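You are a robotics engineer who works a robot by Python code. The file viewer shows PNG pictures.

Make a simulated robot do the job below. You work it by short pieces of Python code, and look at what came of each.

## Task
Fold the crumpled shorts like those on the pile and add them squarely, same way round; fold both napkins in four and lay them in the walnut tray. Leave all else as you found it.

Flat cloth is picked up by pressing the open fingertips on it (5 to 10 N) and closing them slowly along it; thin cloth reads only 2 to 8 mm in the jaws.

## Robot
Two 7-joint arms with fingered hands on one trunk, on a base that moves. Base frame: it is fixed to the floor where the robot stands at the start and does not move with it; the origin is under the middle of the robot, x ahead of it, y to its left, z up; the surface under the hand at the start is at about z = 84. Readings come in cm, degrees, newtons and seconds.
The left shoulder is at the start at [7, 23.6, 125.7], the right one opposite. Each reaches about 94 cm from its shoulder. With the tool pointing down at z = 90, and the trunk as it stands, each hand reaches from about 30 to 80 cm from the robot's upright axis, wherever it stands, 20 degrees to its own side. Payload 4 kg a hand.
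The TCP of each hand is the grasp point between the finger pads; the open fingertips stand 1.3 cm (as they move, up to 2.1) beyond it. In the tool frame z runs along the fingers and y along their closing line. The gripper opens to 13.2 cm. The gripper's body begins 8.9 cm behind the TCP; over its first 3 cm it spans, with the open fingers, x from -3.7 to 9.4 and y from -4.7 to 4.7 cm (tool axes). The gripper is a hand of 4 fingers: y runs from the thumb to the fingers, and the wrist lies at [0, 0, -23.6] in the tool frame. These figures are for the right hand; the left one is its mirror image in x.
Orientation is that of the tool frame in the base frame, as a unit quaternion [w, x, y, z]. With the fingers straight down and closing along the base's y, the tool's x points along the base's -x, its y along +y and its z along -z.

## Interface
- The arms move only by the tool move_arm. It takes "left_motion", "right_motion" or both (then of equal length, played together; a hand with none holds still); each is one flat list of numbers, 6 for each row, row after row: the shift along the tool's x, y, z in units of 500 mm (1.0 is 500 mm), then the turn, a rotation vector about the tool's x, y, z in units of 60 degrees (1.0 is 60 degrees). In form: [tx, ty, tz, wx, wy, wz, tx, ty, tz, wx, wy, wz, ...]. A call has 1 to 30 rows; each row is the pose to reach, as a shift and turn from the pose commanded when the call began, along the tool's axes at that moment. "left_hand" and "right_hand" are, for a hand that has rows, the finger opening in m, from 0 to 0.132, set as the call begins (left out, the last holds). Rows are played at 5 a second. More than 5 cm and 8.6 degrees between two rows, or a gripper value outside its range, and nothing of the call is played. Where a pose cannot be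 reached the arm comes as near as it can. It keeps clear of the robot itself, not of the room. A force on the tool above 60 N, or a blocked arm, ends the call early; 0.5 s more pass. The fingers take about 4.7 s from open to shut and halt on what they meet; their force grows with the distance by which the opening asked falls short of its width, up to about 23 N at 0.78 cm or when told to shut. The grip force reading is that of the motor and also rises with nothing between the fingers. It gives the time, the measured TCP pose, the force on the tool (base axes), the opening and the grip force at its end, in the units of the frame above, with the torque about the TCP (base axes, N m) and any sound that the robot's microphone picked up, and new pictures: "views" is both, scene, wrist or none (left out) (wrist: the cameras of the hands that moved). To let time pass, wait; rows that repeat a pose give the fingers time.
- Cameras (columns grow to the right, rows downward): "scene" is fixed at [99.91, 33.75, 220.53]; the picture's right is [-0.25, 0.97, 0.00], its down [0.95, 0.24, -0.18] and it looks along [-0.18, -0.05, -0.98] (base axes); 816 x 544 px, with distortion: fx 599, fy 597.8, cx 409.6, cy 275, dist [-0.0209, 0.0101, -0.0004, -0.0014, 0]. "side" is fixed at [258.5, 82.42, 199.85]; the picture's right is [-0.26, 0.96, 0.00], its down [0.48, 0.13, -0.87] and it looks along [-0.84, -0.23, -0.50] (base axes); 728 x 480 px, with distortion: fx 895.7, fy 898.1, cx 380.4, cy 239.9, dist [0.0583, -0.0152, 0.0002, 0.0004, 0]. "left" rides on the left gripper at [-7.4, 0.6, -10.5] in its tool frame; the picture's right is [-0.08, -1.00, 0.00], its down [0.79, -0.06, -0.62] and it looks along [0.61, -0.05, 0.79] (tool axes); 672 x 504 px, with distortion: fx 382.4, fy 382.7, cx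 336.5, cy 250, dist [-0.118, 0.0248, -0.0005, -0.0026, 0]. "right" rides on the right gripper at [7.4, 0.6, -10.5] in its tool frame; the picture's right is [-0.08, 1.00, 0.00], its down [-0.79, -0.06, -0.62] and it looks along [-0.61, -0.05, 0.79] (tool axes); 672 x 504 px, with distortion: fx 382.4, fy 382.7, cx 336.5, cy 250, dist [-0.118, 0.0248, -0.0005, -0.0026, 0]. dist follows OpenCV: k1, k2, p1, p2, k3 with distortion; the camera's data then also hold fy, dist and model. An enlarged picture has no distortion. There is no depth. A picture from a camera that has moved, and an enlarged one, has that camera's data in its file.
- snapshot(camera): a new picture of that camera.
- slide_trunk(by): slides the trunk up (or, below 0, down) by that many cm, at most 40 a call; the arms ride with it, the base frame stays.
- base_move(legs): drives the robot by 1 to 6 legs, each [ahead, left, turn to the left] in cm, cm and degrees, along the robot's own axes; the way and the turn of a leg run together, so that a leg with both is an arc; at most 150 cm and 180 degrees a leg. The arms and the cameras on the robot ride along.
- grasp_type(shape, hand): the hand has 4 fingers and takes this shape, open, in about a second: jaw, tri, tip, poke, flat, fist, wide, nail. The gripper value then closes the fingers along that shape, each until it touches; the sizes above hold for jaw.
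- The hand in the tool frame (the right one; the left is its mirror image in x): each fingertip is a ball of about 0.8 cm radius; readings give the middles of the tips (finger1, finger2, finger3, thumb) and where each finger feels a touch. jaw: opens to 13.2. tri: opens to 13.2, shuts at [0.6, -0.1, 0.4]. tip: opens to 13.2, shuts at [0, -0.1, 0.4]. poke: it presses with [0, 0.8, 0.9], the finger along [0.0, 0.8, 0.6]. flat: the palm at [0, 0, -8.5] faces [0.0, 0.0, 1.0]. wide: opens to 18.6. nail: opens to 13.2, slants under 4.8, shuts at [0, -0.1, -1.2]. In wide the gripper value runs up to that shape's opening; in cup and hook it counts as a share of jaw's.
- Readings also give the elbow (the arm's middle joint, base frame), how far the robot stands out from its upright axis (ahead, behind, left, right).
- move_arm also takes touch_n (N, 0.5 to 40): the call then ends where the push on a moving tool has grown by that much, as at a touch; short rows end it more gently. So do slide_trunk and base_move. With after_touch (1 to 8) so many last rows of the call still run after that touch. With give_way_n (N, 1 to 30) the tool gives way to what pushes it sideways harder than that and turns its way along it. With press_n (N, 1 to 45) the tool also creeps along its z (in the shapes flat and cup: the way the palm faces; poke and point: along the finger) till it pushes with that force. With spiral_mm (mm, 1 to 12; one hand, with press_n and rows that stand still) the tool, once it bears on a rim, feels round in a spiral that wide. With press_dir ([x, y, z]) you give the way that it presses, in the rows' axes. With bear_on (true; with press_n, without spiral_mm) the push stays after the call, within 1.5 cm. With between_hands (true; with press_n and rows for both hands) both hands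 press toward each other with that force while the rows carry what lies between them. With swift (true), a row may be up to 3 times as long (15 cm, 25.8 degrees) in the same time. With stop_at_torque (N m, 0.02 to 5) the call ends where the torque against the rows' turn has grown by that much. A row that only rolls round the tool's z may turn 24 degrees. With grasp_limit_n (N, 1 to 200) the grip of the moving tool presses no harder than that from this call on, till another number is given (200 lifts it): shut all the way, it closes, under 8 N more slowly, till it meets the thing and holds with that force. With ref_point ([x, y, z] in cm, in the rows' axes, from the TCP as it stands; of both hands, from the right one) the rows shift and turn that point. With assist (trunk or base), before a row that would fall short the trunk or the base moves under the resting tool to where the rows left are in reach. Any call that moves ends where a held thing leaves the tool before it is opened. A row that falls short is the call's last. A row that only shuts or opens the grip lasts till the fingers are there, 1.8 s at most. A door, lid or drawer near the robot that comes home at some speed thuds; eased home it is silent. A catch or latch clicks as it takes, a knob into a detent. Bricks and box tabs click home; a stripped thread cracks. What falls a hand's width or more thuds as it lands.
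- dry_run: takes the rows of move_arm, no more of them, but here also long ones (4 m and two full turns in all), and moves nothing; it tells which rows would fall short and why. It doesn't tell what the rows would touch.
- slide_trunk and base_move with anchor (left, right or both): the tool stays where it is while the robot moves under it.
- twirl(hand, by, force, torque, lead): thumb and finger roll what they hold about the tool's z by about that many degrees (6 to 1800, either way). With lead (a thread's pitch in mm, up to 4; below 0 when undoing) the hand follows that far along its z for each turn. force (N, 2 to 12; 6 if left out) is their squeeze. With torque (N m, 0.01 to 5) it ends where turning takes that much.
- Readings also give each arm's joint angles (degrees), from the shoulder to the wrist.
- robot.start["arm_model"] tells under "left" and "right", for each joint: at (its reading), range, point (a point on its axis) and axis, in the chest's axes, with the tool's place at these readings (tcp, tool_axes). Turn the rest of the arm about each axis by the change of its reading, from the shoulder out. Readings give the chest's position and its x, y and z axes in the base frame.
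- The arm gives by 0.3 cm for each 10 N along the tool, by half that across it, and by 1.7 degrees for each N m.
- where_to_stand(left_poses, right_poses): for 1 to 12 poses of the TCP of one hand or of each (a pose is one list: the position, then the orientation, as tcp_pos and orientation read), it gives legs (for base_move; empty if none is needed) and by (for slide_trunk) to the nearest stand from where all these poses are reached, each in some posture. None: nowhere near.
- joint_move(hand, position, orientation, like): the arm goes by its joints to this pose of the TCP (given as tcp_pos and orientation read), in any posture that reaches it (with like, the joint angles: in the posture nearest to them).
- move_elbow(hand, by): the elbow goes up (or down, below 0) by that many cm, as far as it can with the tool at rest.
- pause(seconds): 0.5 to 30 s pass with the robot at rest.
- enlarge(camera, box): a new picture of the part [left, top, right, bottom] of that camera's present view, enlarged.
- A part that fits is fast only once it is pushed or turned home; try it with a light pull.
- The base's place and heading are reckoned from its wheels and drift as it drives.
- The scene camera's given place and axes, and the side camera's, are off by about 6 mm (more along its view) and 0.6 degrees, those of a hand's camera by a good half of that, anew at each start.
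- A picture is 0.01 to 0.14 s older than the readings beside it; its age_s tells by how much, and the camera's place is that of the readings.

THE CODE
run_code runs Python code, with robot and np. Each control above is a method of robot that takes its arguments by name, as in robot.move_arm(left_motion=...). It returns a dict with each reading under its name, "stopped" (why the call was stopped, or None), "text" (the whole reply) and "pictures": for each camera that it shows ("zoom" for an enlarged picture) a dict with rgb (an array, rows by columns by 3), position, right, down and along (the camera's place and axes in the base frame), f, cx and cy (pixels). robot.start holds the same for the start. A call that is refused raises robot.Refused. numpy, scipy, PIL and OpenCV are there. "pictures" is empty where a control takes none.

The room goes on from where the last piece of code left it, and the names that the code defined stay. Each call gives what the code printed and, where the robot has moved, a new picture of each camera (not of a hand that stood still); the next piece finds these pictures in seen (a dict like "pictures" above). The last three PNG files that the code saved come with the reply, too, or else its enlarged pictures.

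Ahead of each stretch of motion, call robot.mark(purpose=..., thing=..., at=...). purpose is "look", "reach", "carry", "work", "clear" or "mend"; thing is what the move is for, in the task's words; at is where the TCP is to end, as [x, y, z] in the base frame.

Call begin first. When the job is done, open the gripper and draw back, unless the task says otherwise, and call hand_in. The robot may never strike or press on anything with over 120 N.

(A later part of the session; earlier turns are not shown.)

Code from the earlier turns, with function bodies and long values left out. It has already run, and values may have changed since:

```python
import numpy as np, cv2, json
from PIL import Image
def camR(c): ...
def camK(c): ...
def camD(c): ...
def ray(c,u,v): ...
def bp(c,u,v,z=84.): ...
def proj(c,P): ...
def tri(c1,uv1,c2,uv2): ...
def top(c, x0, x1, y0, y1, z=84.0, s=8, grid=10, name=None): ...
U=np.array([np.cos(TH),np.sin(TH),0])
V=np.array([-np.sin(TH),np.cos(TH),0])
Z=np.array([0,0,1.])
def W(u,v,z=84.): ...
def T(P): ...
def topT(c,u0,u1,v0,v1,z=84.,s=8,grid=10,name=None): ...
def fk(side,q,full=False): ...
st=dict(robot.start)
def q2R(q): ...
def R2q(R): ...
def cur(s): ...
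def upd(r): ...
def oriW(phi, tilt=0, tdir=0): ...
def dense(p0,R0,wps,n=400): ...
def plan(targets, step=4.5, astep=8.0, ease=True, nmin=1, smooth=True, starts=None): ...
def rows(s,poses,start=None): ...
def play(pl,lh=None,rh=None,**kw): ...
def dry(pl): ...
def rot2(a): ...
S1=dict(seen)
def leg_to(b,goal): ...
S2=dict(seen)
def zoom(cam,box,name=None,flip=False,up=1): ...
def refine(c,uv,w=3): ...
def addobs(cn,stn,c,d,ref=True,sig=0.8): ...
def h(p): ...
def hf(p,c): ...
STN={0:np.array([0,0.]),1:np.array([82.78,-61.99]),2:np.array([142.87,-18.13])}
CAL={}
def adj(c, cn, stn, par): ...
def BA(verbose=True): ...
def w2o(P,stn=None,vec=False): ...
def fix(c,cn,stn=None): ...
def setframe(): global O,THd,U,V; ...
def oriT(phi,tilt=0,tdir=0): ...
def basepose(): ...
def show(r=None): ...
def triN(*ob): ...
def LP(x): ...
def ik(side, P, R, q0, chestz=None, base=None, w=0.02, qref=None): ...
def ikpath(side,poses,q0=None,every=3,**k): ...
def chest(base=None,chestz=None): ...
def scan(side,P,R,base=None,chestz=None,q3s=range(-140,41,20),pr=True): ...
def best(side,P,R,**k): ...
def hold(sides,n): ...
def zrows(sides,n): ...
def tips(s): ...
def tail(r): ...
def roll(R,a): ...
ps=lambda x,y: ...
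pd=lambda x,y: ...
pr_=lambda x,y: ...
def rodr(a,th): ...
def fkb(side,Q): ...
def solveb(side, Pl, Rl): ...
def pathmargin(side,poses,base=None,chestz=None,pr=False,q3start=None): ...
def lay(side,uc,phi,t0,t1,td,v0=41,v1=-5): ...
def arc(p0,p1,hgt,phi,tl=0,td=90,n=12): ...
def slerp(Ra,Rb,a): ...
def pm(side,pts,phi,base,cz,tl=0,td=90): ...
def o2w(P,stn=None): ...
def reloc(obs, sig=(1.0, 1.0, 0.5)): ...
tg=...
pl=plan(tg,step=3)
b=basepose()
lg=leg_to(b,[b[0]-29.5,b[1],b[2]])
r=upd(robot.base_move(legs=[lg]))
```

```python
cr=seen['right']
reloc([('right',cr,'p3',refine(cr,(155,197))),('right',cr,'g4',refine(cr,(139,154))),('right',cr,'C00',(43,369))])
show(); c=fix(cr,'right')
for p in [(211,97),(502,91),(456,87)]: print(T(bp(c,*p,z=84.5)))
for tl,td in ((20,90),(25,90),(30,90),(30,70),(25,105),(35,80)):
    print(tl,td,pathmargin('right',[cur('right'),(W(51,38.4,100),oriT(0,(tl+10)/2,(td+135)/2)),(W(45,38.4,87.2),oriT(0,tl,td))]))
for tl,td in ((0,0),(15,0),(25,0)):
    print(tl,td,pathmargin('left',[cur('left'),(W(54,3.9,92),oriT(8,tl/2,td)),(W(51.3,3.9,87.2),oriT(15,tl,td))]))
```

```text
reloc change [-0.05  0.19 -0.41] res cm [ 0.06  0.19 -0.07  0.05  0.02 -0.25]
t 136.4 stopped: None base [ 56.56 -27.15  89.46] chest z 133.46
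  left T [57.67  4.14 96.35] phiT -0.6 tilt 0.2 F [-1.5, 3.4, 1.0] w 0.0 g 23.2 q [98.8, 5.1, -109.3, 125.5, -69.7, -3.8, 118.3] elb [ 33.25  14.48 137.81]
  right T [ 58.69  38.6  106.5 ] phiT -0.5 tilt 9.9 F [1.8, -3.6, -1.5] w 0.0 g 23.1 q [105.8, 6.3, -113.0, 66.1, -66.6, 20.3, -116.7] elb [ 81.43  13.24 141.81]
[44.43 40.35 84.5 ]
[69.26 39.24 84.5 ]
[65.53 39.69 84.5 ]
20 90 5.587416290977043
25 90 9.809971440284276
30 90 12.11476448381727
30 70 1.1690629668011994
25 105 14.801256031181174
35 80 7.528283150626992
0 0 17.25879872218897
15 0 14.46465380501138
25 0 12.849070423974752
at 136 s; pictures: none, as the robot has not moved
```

```python
tg={'left':[(W(54.3,4.2,92.3),oriT(8,5,0)),(W(51.4,4.2,87.2),oriT(15,10,0))],'right':[(W(50.5,38.5,98.5),oriT(0,19,110)),(W(45.3,38.4,87.4),oriT(0,27,95))]}
pl=plan(tg,step=2.8); d=dry(pl)
if 'every row' in d['text']:
    r=play(pl); show(r); print(tail(r))
    zd=zoom('side',[140,250,420,435],'a.png',up=2); zs=zoom('scene',[210,310,460,500],'b.png',up=2)
```

```text
10 rows; every row is in reach
left fingertips at the last pose, as now bent (base frame): [[113.0, -1.5, 87.2], [112.7, 1.3, 86.7], [110.3, 2.3, 86.7], [111.4, 0.2, 86.8]]
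right fingertips at the last pose, as now bent (base frame): [[90.0, 30.5, 88.6], [92.3, 29.8, 86.8], [92.2, 27.2, 86.2], [91.1, 28.9, 87.3]]
t 139.7 stopped: None base [ 56.52 -27.15  89.46] chest z 133.36
  left T [51.14  4.23 87.19] phiT 14.8 tilt 10.1 F [-0.8, 1.6, -0.1] w 0.0 g 23.3 q [86.2, 24.8, -120.5, 127.8, -55.0, -23.6, 110.3] elb [ 21.26  12.5  129.61]
  right T [44.97 38.39 87.37] phiT 0.6 tilt 27.0 F [0.6, -1.5, -0.3] w 0.0 g 23.4 q [82.7, -15.0, -119.0, 51.6, -52.7, -14.3, -110.2] elb [ 68.74  11.89 127.69]
["left joints allow a turn about the tool's z of: [290.0, -60.0]", "right joints allow a turn about the tool's z of: [310.0, -80.0]"]
at 140 s; pictures: scene, right, left, side, a.png, b.png
```

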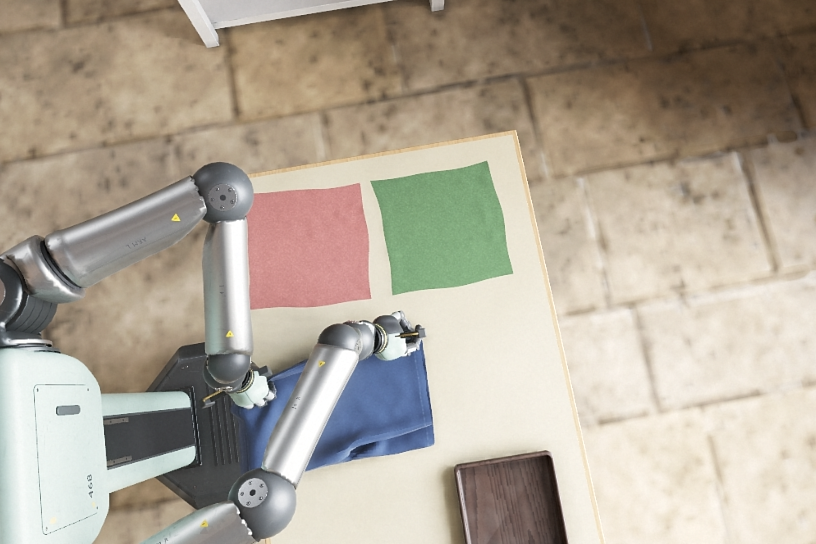

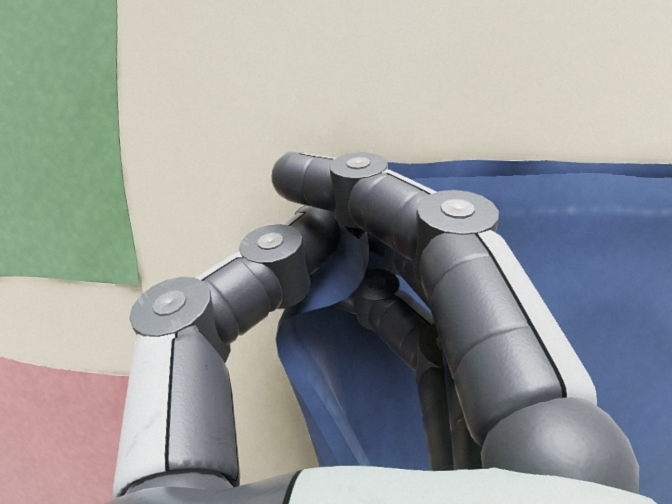

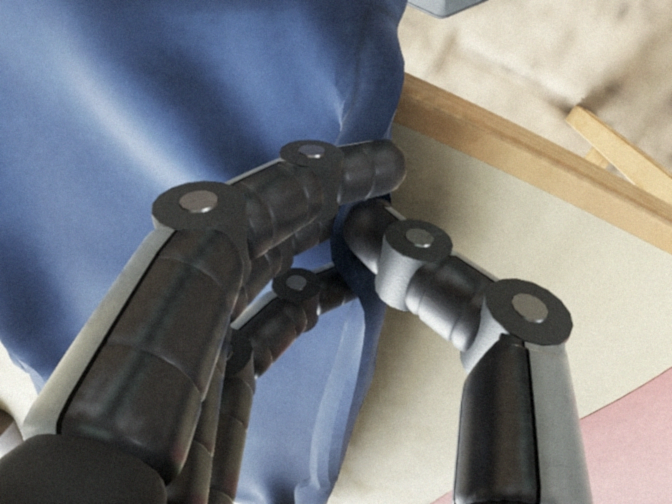

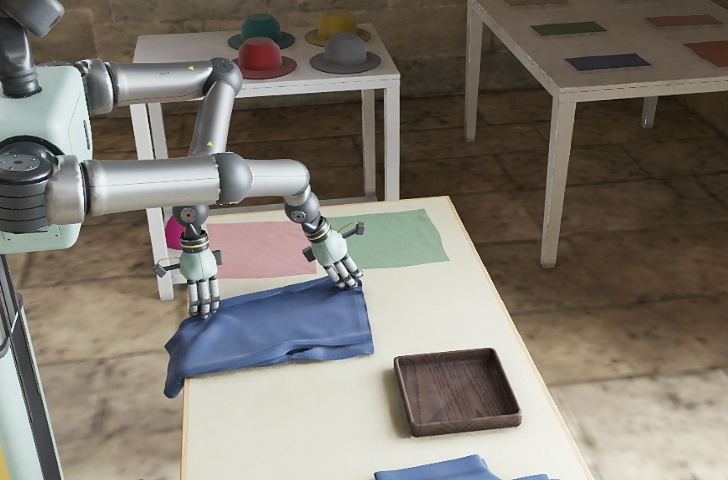

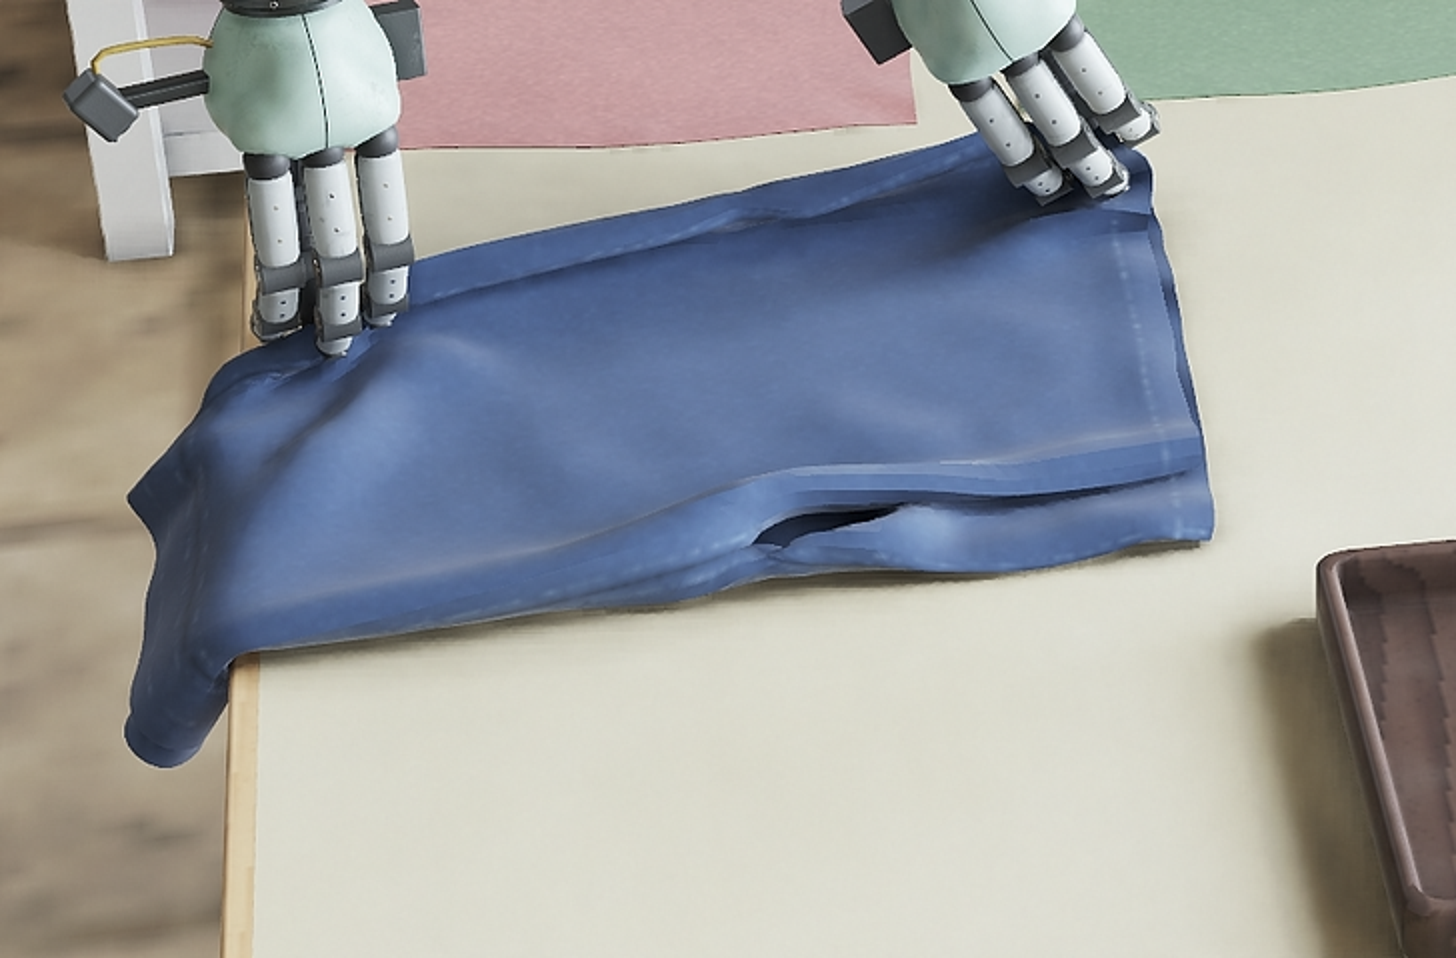

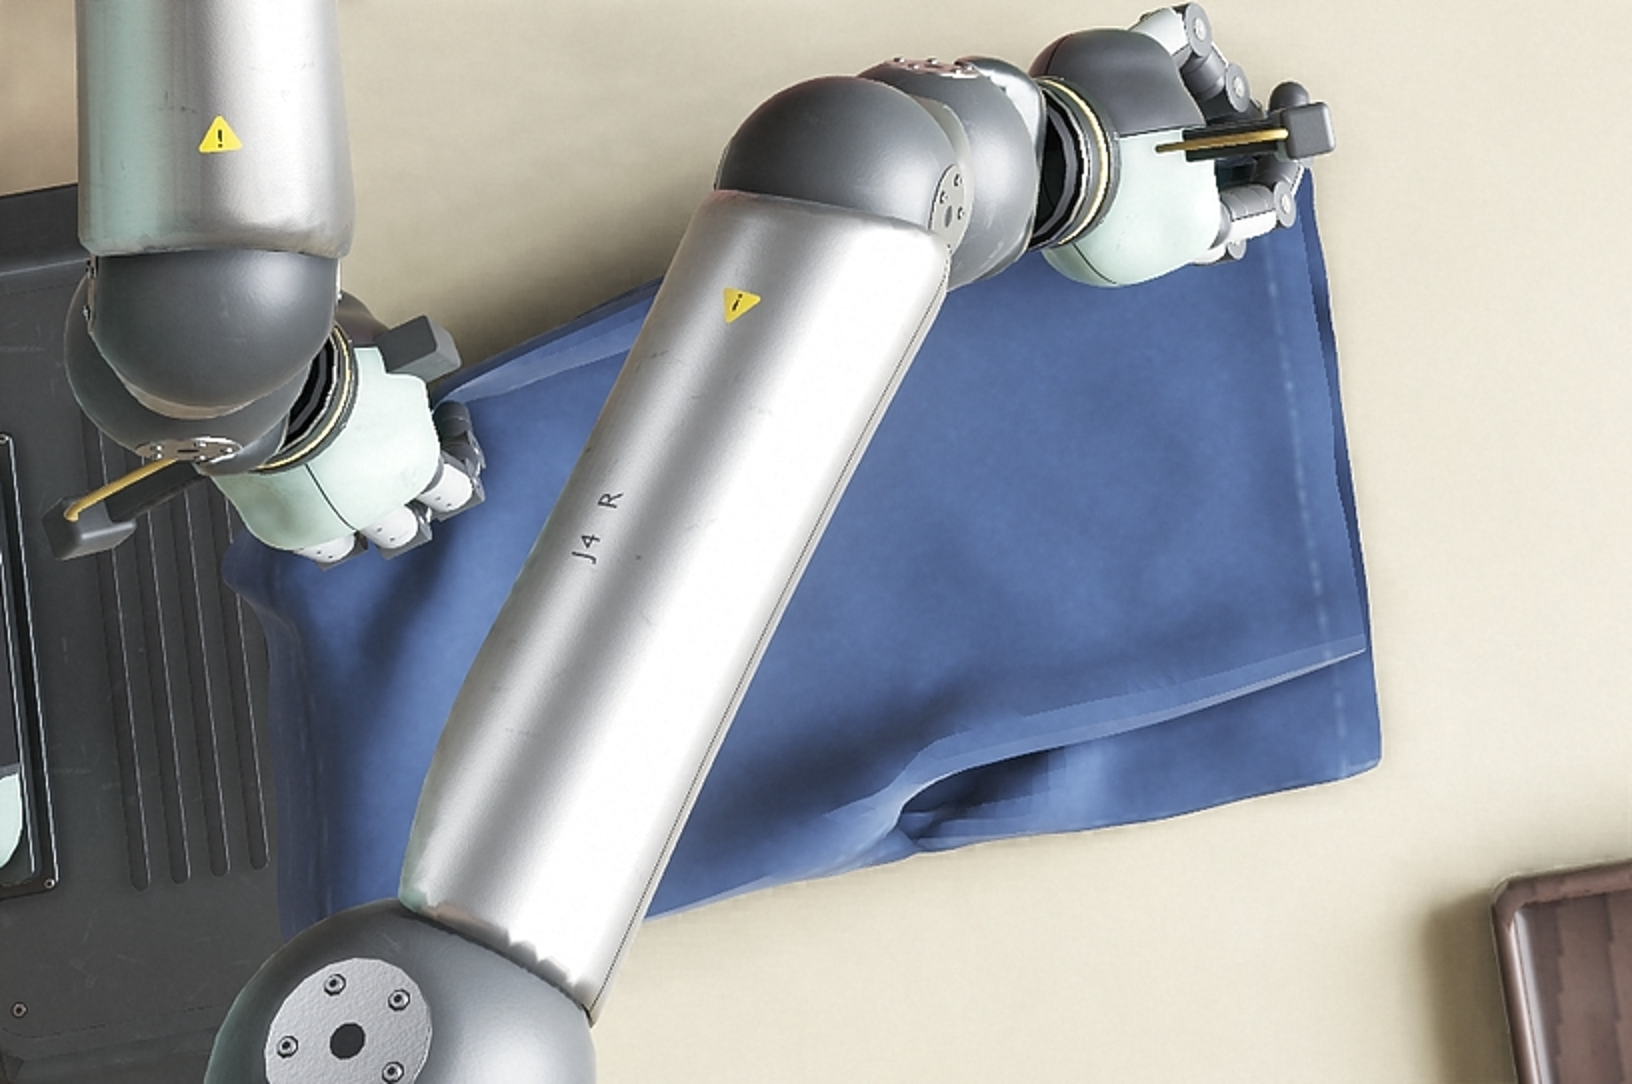

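```python
robot.mark(purpose='clear',thing='shorts: let go after the lengthwise fold',at=LP(W(72,22,99)))
PL,RL=cur('left'); PR,RR=cur('right')
wl=[(PL+(0.12*Z)*i,RL) for i in range(1,8)]; wr=[(PR+(0.12*Z+0.05*U)*i,RR) for i in range(1,8)]
p2=plan({'left':[(wl[-1][0]+4*Z,RL),(W(48,8,97),oriT(8)),(W(44,14,100),oriT(5))],'right':[(wr[-1][0]+4*Z-1*V,RR),(W(55,32,99),oriT(0,12,95)),(W(72,21,100),oriT(0))]},step=4,starts={'left':wl[-1],'right':wr[-1]})
pl={'left':wl+p2['left'],'right':wr+p2['right']}
d=dry(pl)
if 'every row' in d['text']:
    r=play(pl,lh=5,rh=5); show(r); print(tail(r))
    zd=zoom('side',[140,250,420,435],'a.png',up=2); zs=zoom('scene',[210,310,460,500],'b.png',up=2)
```

```text
18 rows; every row is in reach
left fingertips at the last pose, as now bent (base frame): [[101.9, 4.3, 100.0], [102.0, 7.0, 99.2], [99.9, 8.4, 99.7], [100.5, 6.1, 99.7]]
right fingertips at the last pose, as now bent (base frame): [[121.7, 26.6, 100.1], [124.4, 25.3, 99.3], [124.2, 22.6, 99.9], [123.0, 24.6, 99.9]]
t 144.6 stopped: None base [ 56.52 -27.15  89.46] chest z 133.56
  left T [44.07 14.04 99.89] phiT 5.2 tilt 0.4 F [0.0, -0.1, 0.2] w 4.96 g 0.0 q [106.9, 31.0, -114.6, 124.5, -69.2, 3.5, 96.7] elb [ 17.9   10.33 141.4 ]
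  right T [ 71.98  21.1  100.02] phiT -0.1 tilt 0.0 F [-0.2, 0.2, 0.2] w 4.91 g 0.0 q [105.4, 32.1, -114.3, 110.7, -70.5, 6.4, -103.7] elb [ 96.39   9.36 140.51]
["left joints allow a turn about the tool's z of: [270.0, -70.0]", "right joints allow a turn about the tool's z of: [280.0, -70.0]"]
at 145 s; pictures: scene, right, left, side, a.png, b.png
```

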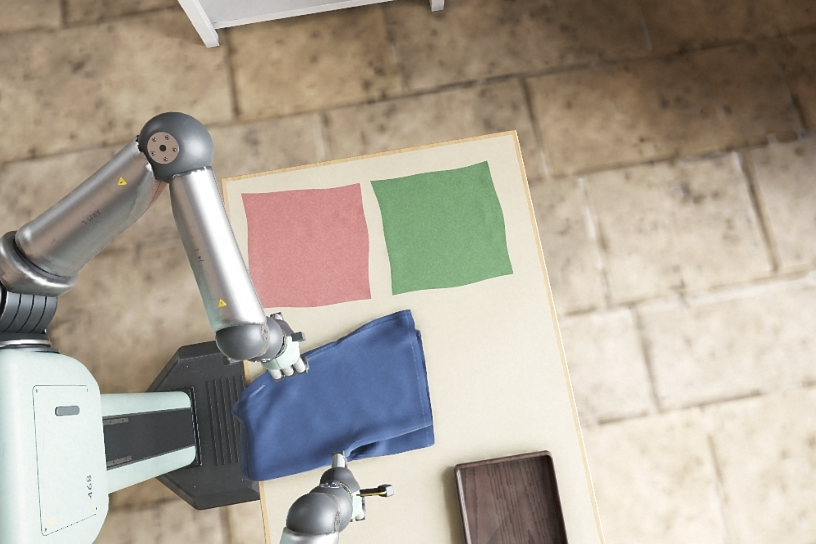

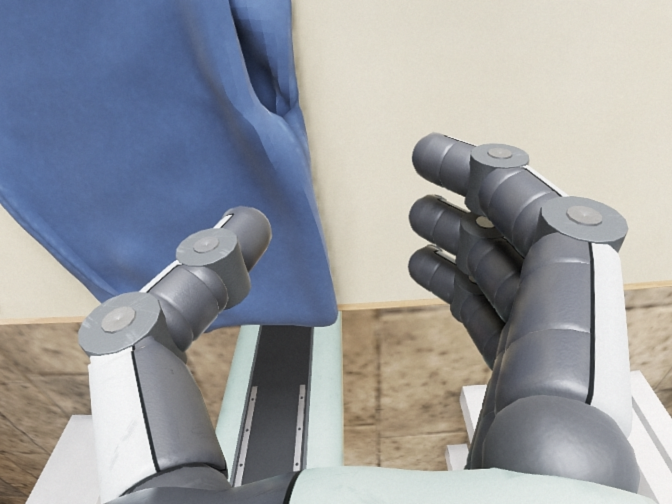

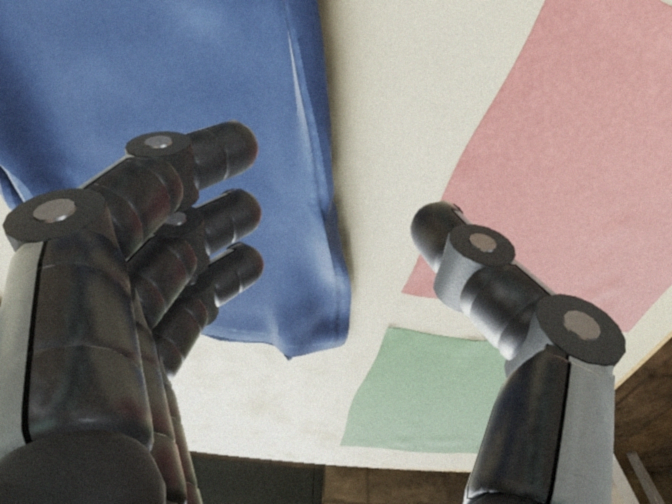

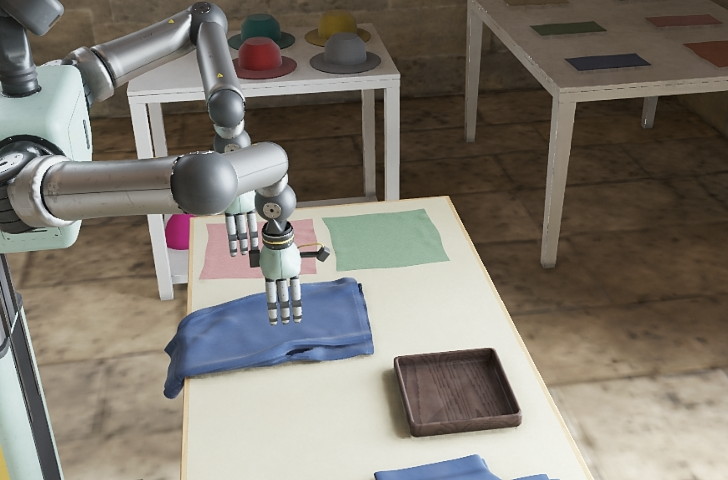

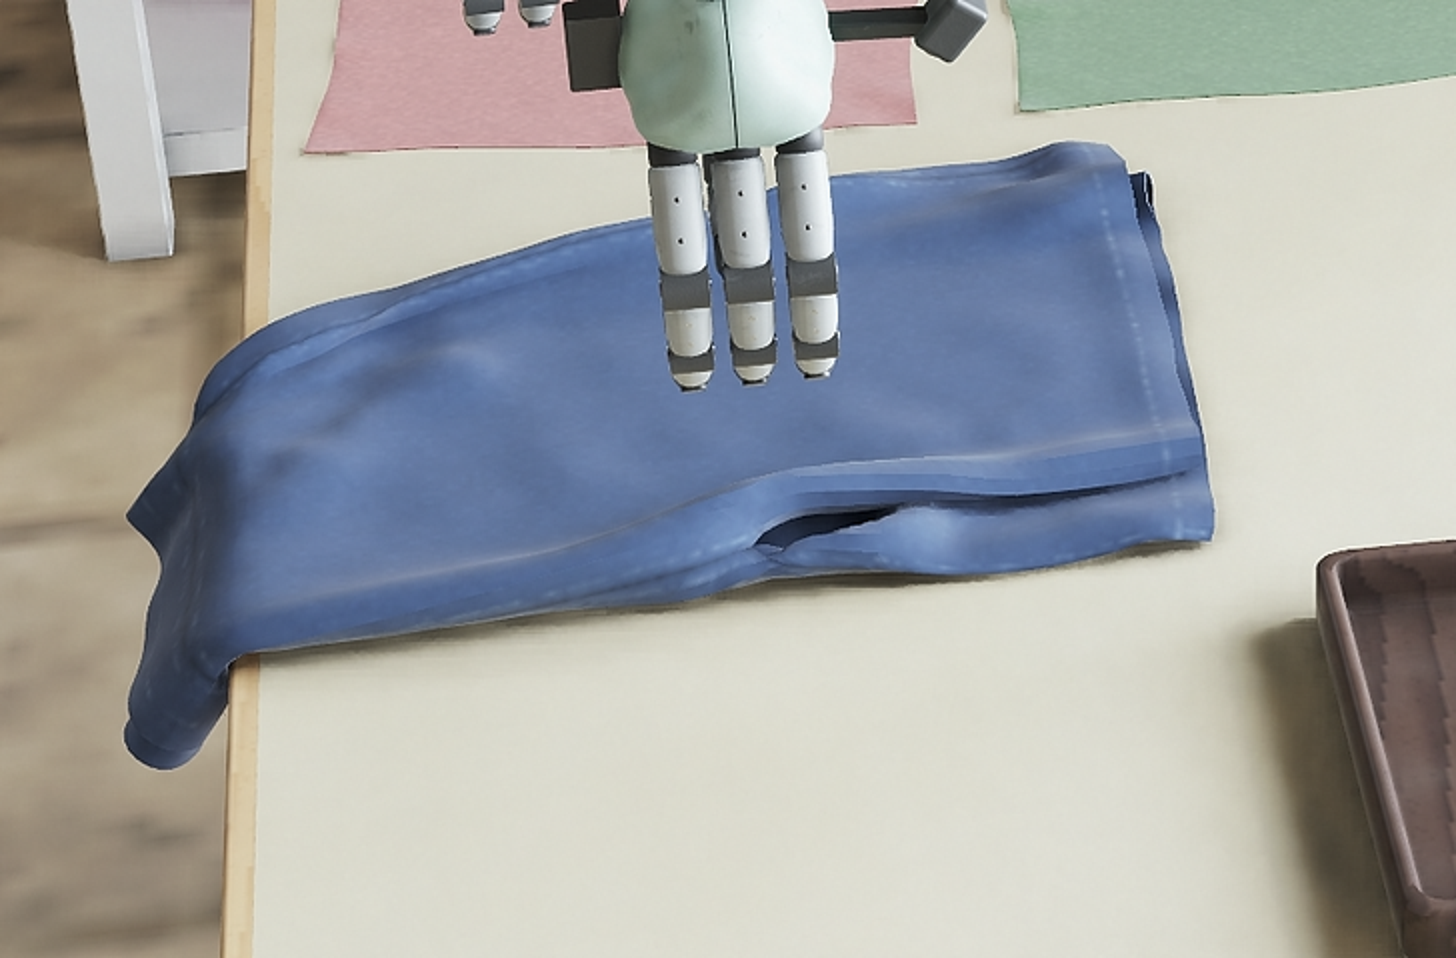

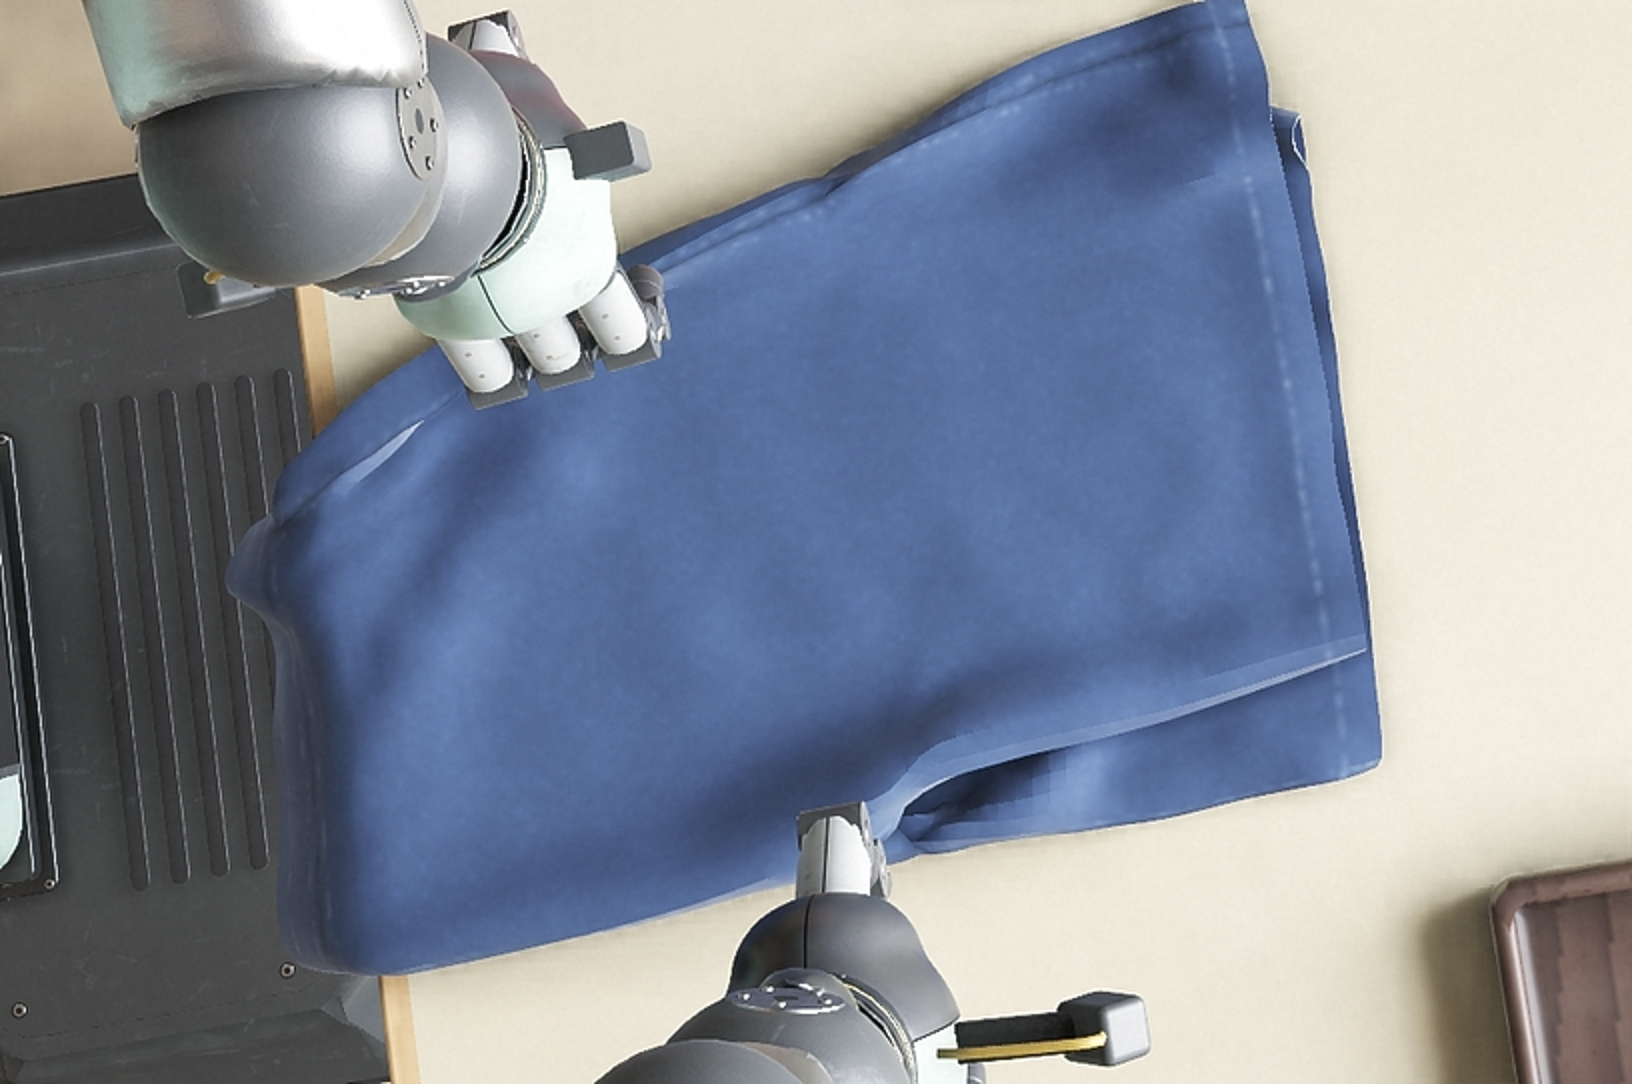

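```python
fs=fix(zs,'scene'); fd=fix(zd,'side')
topT(fs,38,78,-8,44,z=85,s=20,grid=2,name='a.png')
cl,cr=seen['left'],seen['right']
zl=zoom('left',[220,0,440,260]); zr=zoom('right',[160,0,420,260])
im=np.hstack([topT(fix(zl,'left'),38,56,10,30,z=84.8,s=32,grid=1),topT(fix(zr,'right'),61,79,10,30,z=84.8,s=32,grid=1)]); Image.fromarray(im).save('b.png')
def laypath(side,P1,phi,tl,td,n=7):
    return [(W(P1[0]-27*(1-a),P1[1]-2*(1-a),P1[2]+27*(1-a)),oriT(phi,tl,td)) for a in np.linspace(0,1,n)]
res=[]
for bu in (104,108,112):
  for bv in (-18,-22):
    if np.hypot(139.5-bu,1-bv)<33.5: continue
    for bh in (35,45,55,65):
      for cz in (122,128,134):
        b=(bu,bv,bh)
        ml,tl_=max((pathmargin('left',laypath('left',(130.3,60.5,89),-86,tl,70),b,cz),tl) for tl in (0,10))
        if ml<3: continue
        mr,tr_=max((pathmargin('right',laypath('right',(131.8,38.5,89),94,tl,94),b,cz),tl) for tl in (20,35))
        res.append((round(min(ml,mr)),round(ml),round(mr),b,cz,tl_,tr_))
res.sort(reverse=True)
for x in res[:12]: print(x)
```

```text
(-8, 4, -8, (104, -18, 45), 134, 10, 35)
at 145 s; pictures: a.png, b.png
```

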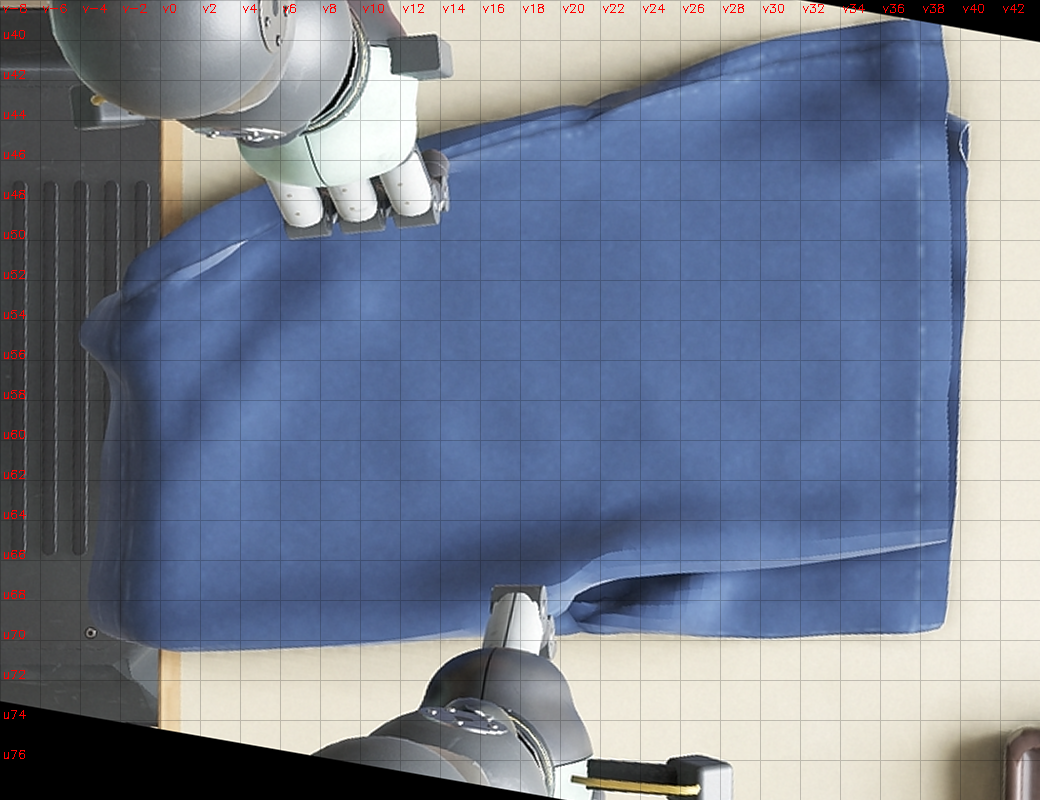

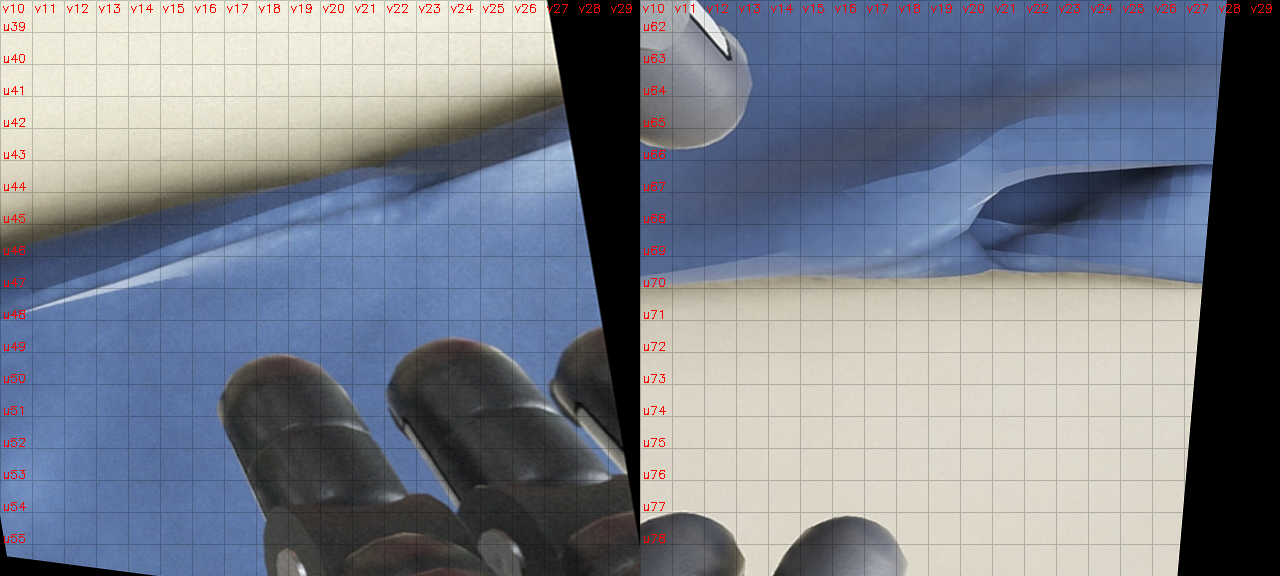

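```python
a=adj(S1['scene'],'scene',0,CAL); b=adj(S1['side'],'side',0,CAL)
c1=o2w(np.r_[STN[1],0],1); hd=91.0+CAL['stn'][1][2]
for p,q in (((150,218),(76,375)),((129,286),(29,425)),((163,183),(88,357))):
    P,e=tri(a,p,b,q); print(np.r_[rot2(-hd)@(P-c1)[:2],P[2]],e)
c=fix(S2['right'],'right',2)
for p in [(20,300),(80,395),(70,0),(197,310)]: print('rack/mat',T(bp(c,*p,z=0)))
c=fix(S1['right'],'right',1); print('leg',T(bp(c,266,243,z=0)),T(bp(c,277,246,z=0)))
res=[]
for bu in (104,108,112):
  for bv in (-12,-15,-18):
    if np.hypot(140-bu,1-bv)<33: continue
    for bh in (40,50,60,70):
      for cz in (126,134):
        b=(bu,bv,bh)
        ml,tl_=max((pathmargin('left',laypath('left',(130.3,60.5,89),-86,tl,60,5),b,cz),tl) for tl in (0,10,20))
        if ml<3: continue
        mr,tr_=max((pathmargin('right',laypath('right',(131.8,38.5,89),94,tl,td,5),b,cz),(tl,td)) for tl,td in ((15,94),(30,94),(30,60)))
        res.append((round(min(ml,mr)),round(ml),round(mr),b,cz,tl_,tr_))
res.sort(reverse=True)
for x in res[:14]: print(x)
```

```text
[-6.02 11.62 24.8 ] 0.5708594875989718
[ -5.48 -12.54  25.5 ] 0.5777815242324587
[-9.18 25.13 20.71] 2.0058901623145324
rack/mat [311.     7.48   0.  ]
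rack/mat [377.7   72.53   0.  ]
rack/mat [159.96 -35.77   0.  ]
rack/mat [240.97  74.5    0.  ]
leg [139.88   1.04   0.  ] [139.39   5.9    0.  ]
(7, 13, 7, (104, -15, 60), 126, 20, (30, 94))
(7, 11, 7, (104, -15, 60), 134, 20, (30, 94))
(6, 12, 6, (108, -15, 70), 126, 20, (15, 94))
(6, 11, 6, (104, -12, 70), 126, 20, (15, 94))
(6, 7, 6, (104, -18, 60), 126, 20, (30, 94))
(5, 17, 5, (108, -12, 70), 126, 20, (15, 94))
(4, 17, 4, (104, -12, 60), 134, 20, (15, 94))
(4, 12, 4, (104, -12, 60), 126, 20, (15, 94))
(3, 14, 3, (108, -12, 70), 134, 20, (15, 94))
(3, 12, 3, (108, -12, 60), 126, 20, (30, 94))
(3, 9, 3, (112, -18, 70), 126, 20, (30, 94))
(2, 12, 2, (108, -15, 60), 126, 20, (30, 94))
(2, 4, 2, (104, -12, 50), 126, 20, (30, 94))
(1, 17, 1, (108, -15, 60), 134, 20, (30, 94))
at 145 s; pictures: none, as the robot has not moved
```

```python
def tiltR(phi,tu,tv):
    t=np.hypot(tu,tv); return oriT(phi,t,np.degrees(np.arctan2(tv,tu)))
def laypath2(P1,phi,tu0,tu1,tv,n=5,Lh=24):
    return [(W(P1[0]-Lh*(1-a),P1[1]-1.5*(1-a),P1[2]+(Lh+3)*(1-a)),tiltR(phi,tu0+(tu1-tu0)*a,tv)) for a in np.linspace(0,1,n)]
res=[]
for bu,bv in ((104,-10),(108,-10),(104,-14),(108,-14),(111,-17)):
    for bh in (45,55,65):
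      for cz in (128,136):
        b=(bu,bv,bh)
        ml,tl_=max((pathmargin('left',laypath2((128.5,59.5,89),-86,t0,t1,tv),b,cz),(t0,t1,tv)) for t0,t1,tv in ((0,0,0),(0,0,12),(-10,0,20),(0,10,12)))
        if ml<3: continue
        mr,tr_=max((pathmargin('right',laypath2((130,38.5,89),94,t0,t1,tv),b,cz),(t0,t1,tv)) for t0,t1,tv in ((0,0,25),(-20,0,25),(-20,-15,30),(-25,0,15)))
        res.append((round(min(ml,mr)),round(ml),round(mr),b,cz,tl_,tr_))
res.sort(reverse=True)
for x in res[:14]: print(x)
x=res[0]; pathmargin('left',laypath2((128.5,59.5,89),-86,*x[5]),x[3],x[4],pr=True); pathmargin('right',laypath2((130,38.5,89),94,*x[6]),x[3],x[4],pr=True)
```

```text
(14, 14, 17, (108, -14, 65), 136, (0, 10, 12), (-25, 0, 15))
(13, 15, 13, (104, -10, 65), 136, (0, 10, 12), (-25, 0, 15))
(12, 14, 12, (108, -10, 65), 136, (0, 10, 12), (-25, 0, 15))
(12, 12, 18, (104, -14, 55), 136, (0, 10, 12), (-20, -15, 30))
(12, 12, 15, (104, -14, 65), 128, (0, 10, 12), (-25, 0, 15))
(11, 11, 19, (104, -10, 55), 136, (0, 10, 12), (-25, 0, 15))
(11, 11, 13, (108, -14, 65), 128, (0, 10, 12), (-25, 0, 15))
(10, 12, 10, (104, -10, 65), 128, (0, 10, 12), (-25, 0, 15))
(9, 12, 9, (108, -10, 65), 128, (0, 10, 12), (-25, 0, 15))
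(9, 9, 15, (111, -17, 65), 136, (0, 10, 12), (-20, -15, 30))
(9, 9, 14, (111, -17, 65), 128, (0, 10, 12), (-25, 0, 15))
(9, 9, 12, (108, -14, 55), 136, (0, 10, 12), (-20, -15, 30))
(7, 7, 17, (104, -14, 55), 128, (0, 10, 12), (-20, -15, 30))
(7, 7, 16, (104, -10, 55), 128, (0, 10, 12), (-25, 0, 15))
    [104.  58. 116.] [ 124.   38. -130.   85.  -70.   17.  -18.] m 14 [ 83.  33. 151.]
    [111.  58. 109.] [ 113.   33. -125.   80.  -65.   12.  -14.] m 19 [ 87.  35. 147.]
    [116.  59. 102.] [ 102.   27. -120.   71.  -61.    8.  -14.] m 23 [ 91.  37. 141.]
    [123.  59.  96.] [  92.   17. -120.   58.  -54.    9.  -15.] m 27 [ 97.  36. 136.]
    [128.  60.  89.] [  83.    2. -130.   35.  -44.   19.  -12.] m 15 [105.  33. 130.]
    [106.  37. 116.] [ 97.  -1. -85.  90. -66.   3. 155.] m 17 [143.  15. 141.]
    [112.  37. 109.] [ 97.   3. -95.  92. -62.   1. 152.] m 20 [146.  14. 140.]
    [118.  38. 102.] [  96.    5. -105.   92.  -57.   -2.  149.] m 23 [147.  14. 139.]
    [124.  38.  96.] [  91.    6. -110.   88.  -57.   -7.  142.] m 27 [148.  13. 135.]
    [130.  39.  89.] [  85.    7. -115.   81.  -54.  -12.  135.] m 30 [148.  13. 132.]
at 145 s; pictures: none, as the robot has not moved
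```

```python
RLp=oriT(5,7.5,5); RRp=oriT(181,7,181)
GL=W(45.6,17.2,85.6); GR=W(68.3,17.2,85.6)
tg={'left':[(W(44.5,15.5,98.5),oriT(5,2,5)),(W(45,16.8,95.5),oriT(5,5,5)),(GL-2.2*RLp[:,2],RLp)],'right':[(W(71,19.5,98.5),oriT(280)),(W(69.6,17.8,95),oriT(200,4,190)),(GR-2.6*RRp[:,2],RRp)]}
pl=plan(tg,step=3,astep=8.4); d=dry(pl)
if 'every row' in d['text']:
    robot.mark(purpose='reach',thing='both edges of the shorts at the cross-fold line',at=LP(GR))
    r=play(pl,lh=4.1,rh=4.1); show(r)
    r=upd(robot.move_arm(**zrows(['left','right'],11),press_n=7)); show(r); print(tail(r)); print(tips('left'),tips('right'))
```

```text
23 rows; every row is in reach
left fingertips at the last pose, as now bent (base frame): [[105.4, 9.9, 87.8], [104.2, 11.8, 87.8], [103.1, 13.8, 87.7], [98.5, 8.5, 87.0]]
right fingertips at the last pose, as now bent (base frame): [[120.4, 16.5, 88.0], [119.4, 18.6, 88.0], [118.4, 20.6, 88.1], [125.4, 21.5, 87.3]]
t 149.7 stopped: None base [ 56.52 -27.15  89.46] chest z 133.45
  left T [45.36 17.12 87.84] phiT 5.1 tilt 7.4 F [-0.2, -0.5, 0.3] w 4.08 g 0.1 q [92.1, 31.8, -121.0, 111.3, -53.7, -7.8, 81.3] elb [ 17.25  10.97 132.99]
  right T [68.59 17.08 88.13] phiT -179.0 tilt 6.9 F [-0.1, 0.1, 0.1] w 4.03 g 0.0 q [83.9, 34.7, -108.9, 109.4, -63.6, -9.8, 70.4] elb [ 97.77   9.2  129.3 ]
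t 152.4 stopped: None base [ 56.52 -27.15  89.46] chest z 133.45
  left T [45.62 17.14 85.68] phiT 5.1 tilt 7.1 F [-0.7, -1.5, 7.7] w 4.15 g 0.1 q [89.3, 30.3, -121.5, 108.5, -52.4, -9.2, 80.0] elb [ 18.09  11.35 131.4 ]
  right T [68.28 17.12 85.71] phiT -178.7 tilt 7.0 F [0.6, 0.0, 3.2] w 4.05 g 0.0 q [81.2, 33.4, -109.7, 106.4, -61.5, -11.5, 68.4] elb [ 97.03   9.29 127.69]
['left_mean force: [-0.27, -0.28, 1.43]', 'left_touch: [-, -, -, [-0.09, -3.35, 1.39]]', 'right_mean force: [-0.12, 0.01, 0.51]', 'right_touch: [-, -, -, [0.18, -3.29, 1.44]]', "left joints allow a turn about the tool's z of: [260.0, -100.0]", "right joints allow a turn about the tool's z of: [110.0, -250.0]"]
[[48.7  15.1  85.51]
 [48.49 17.36 85.56]
 [48.38 19.68 85.49]
 [42.76 16.95 84.98]] [[65.43 14.74 85.51]
 [65.35 17.07 85.53]
 [65.29 19.37 85.44]
 [71.15 17.18 84.92]]
at 152 s; pictures: scene, right, left, side
```

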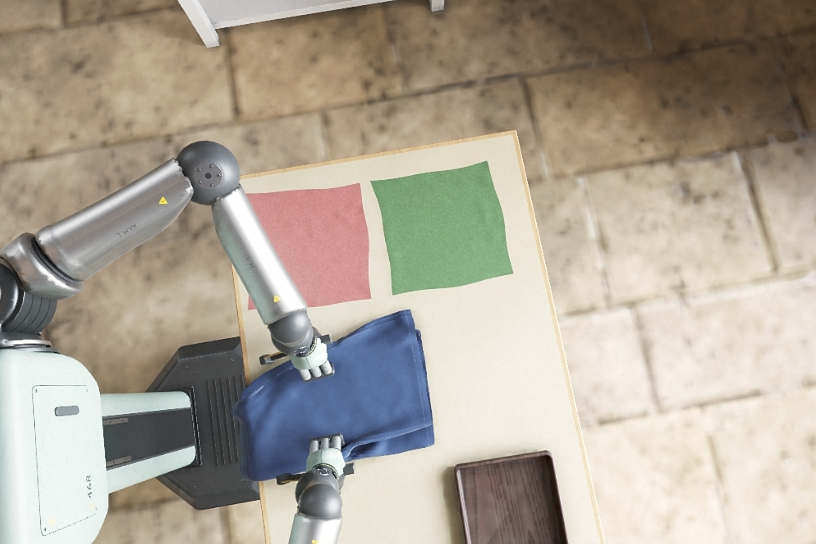

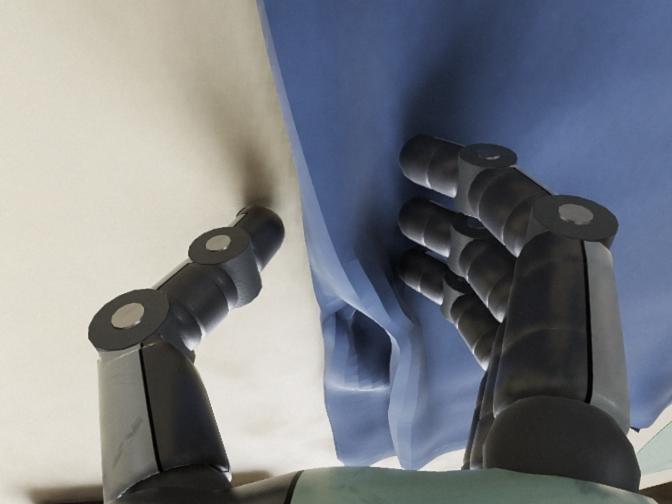

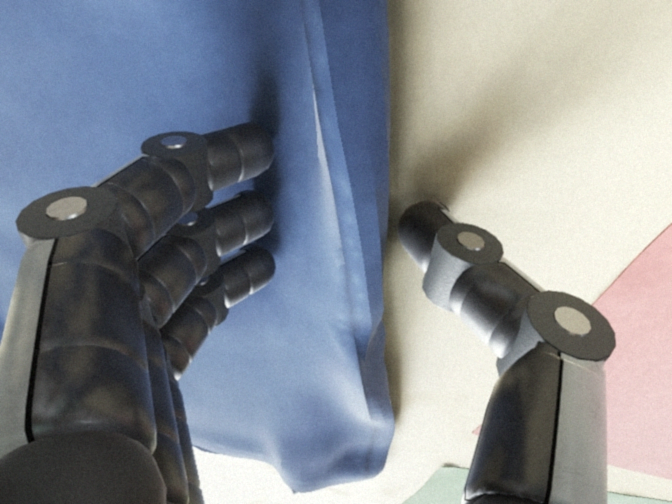

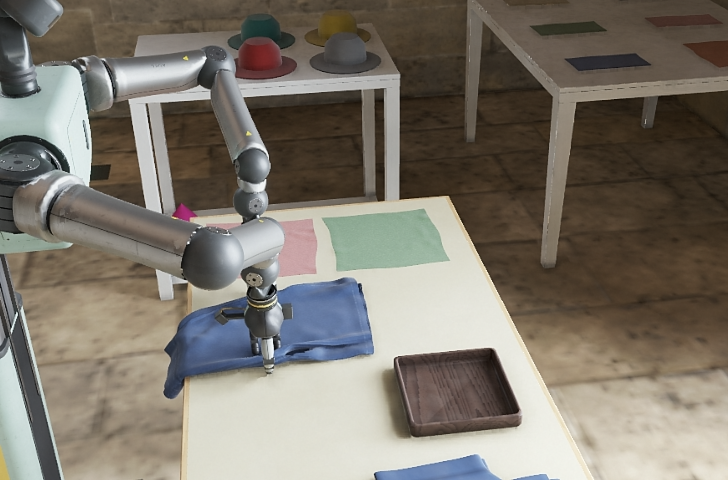

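```python
PL,RL=cur('left'); PR,RR=cur('right')
dl=RL[:,1].copy(); dl[2]=0; dl/=np.linalg.norm(dl); dr=RR[:,1].copy(); dr[2]=0; dr/=np.linalg.norm(dr)
pl={'left':[(PL+dl*min(1.5,0.22*(i+1)),RL) for i in range(11)],'right':[(PR+dr*min(1.3,0.19*(i+1)),RR) for i in range(11)]}
r=play(pl,lh=0,rh=0,press_n=6); show(r); print(tail(r)); print(st['left_fingertips'],st['right_fingertips'])
zl=zoom('left',[180,90,480,315],'a.png'); zr=zoom('right',[180,90,480,315],'b.png'); zs=zoom('scene',[210,300,460,500],'c.png')
```

```text
t 155.1 stopped: None base [ 56.52 -27.15  89.46] chest z 133.44
  left T [47.5  17.34 85.65] phiT 5.0 tilt 8.2 F [4.2, 2.9, 5.0] w 0.0 g 23.1 q [88.5, 28.5, -120.4, 107.5, -52.1, -9.4, 80.8] elb [ 19.16  11.74 131.01]
  right T [66.56 17.12 85.9 ] phiT -178.7 tilt 7.6 F [-5.0, -2.6, 8.3] w 0.24 g 23.0 q [80.9, 31.5, -109.0, 105.9, -61.6, -11.6, 69.6] elb [ 95.94   9.81 127.49]
['left_mean force: [1.85, 1.35, 6.78]', 'right_mean force: [-2.54, -1.49, 7.69]', "left joints allow a turn about the tool's z of: [260.0, -100.0]", "right joints allow a turn about the tool's z of: [110.0, -250.0]"]
[[-2.25, 0.42, 0.52], [0.01, 0.66, 0.58], [2.37, -0.06, 0.43], [0.03, -1.15, 0.28]] [[2.32, 0.46, 0.55], [-0.03, 0.72, 0.58], [-2.33, -0.04, 0.27], [0.05, -1.17, 0.25]]
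at 155 s; pictures: scene, right, left, side, a.png, b.png, c.png
```

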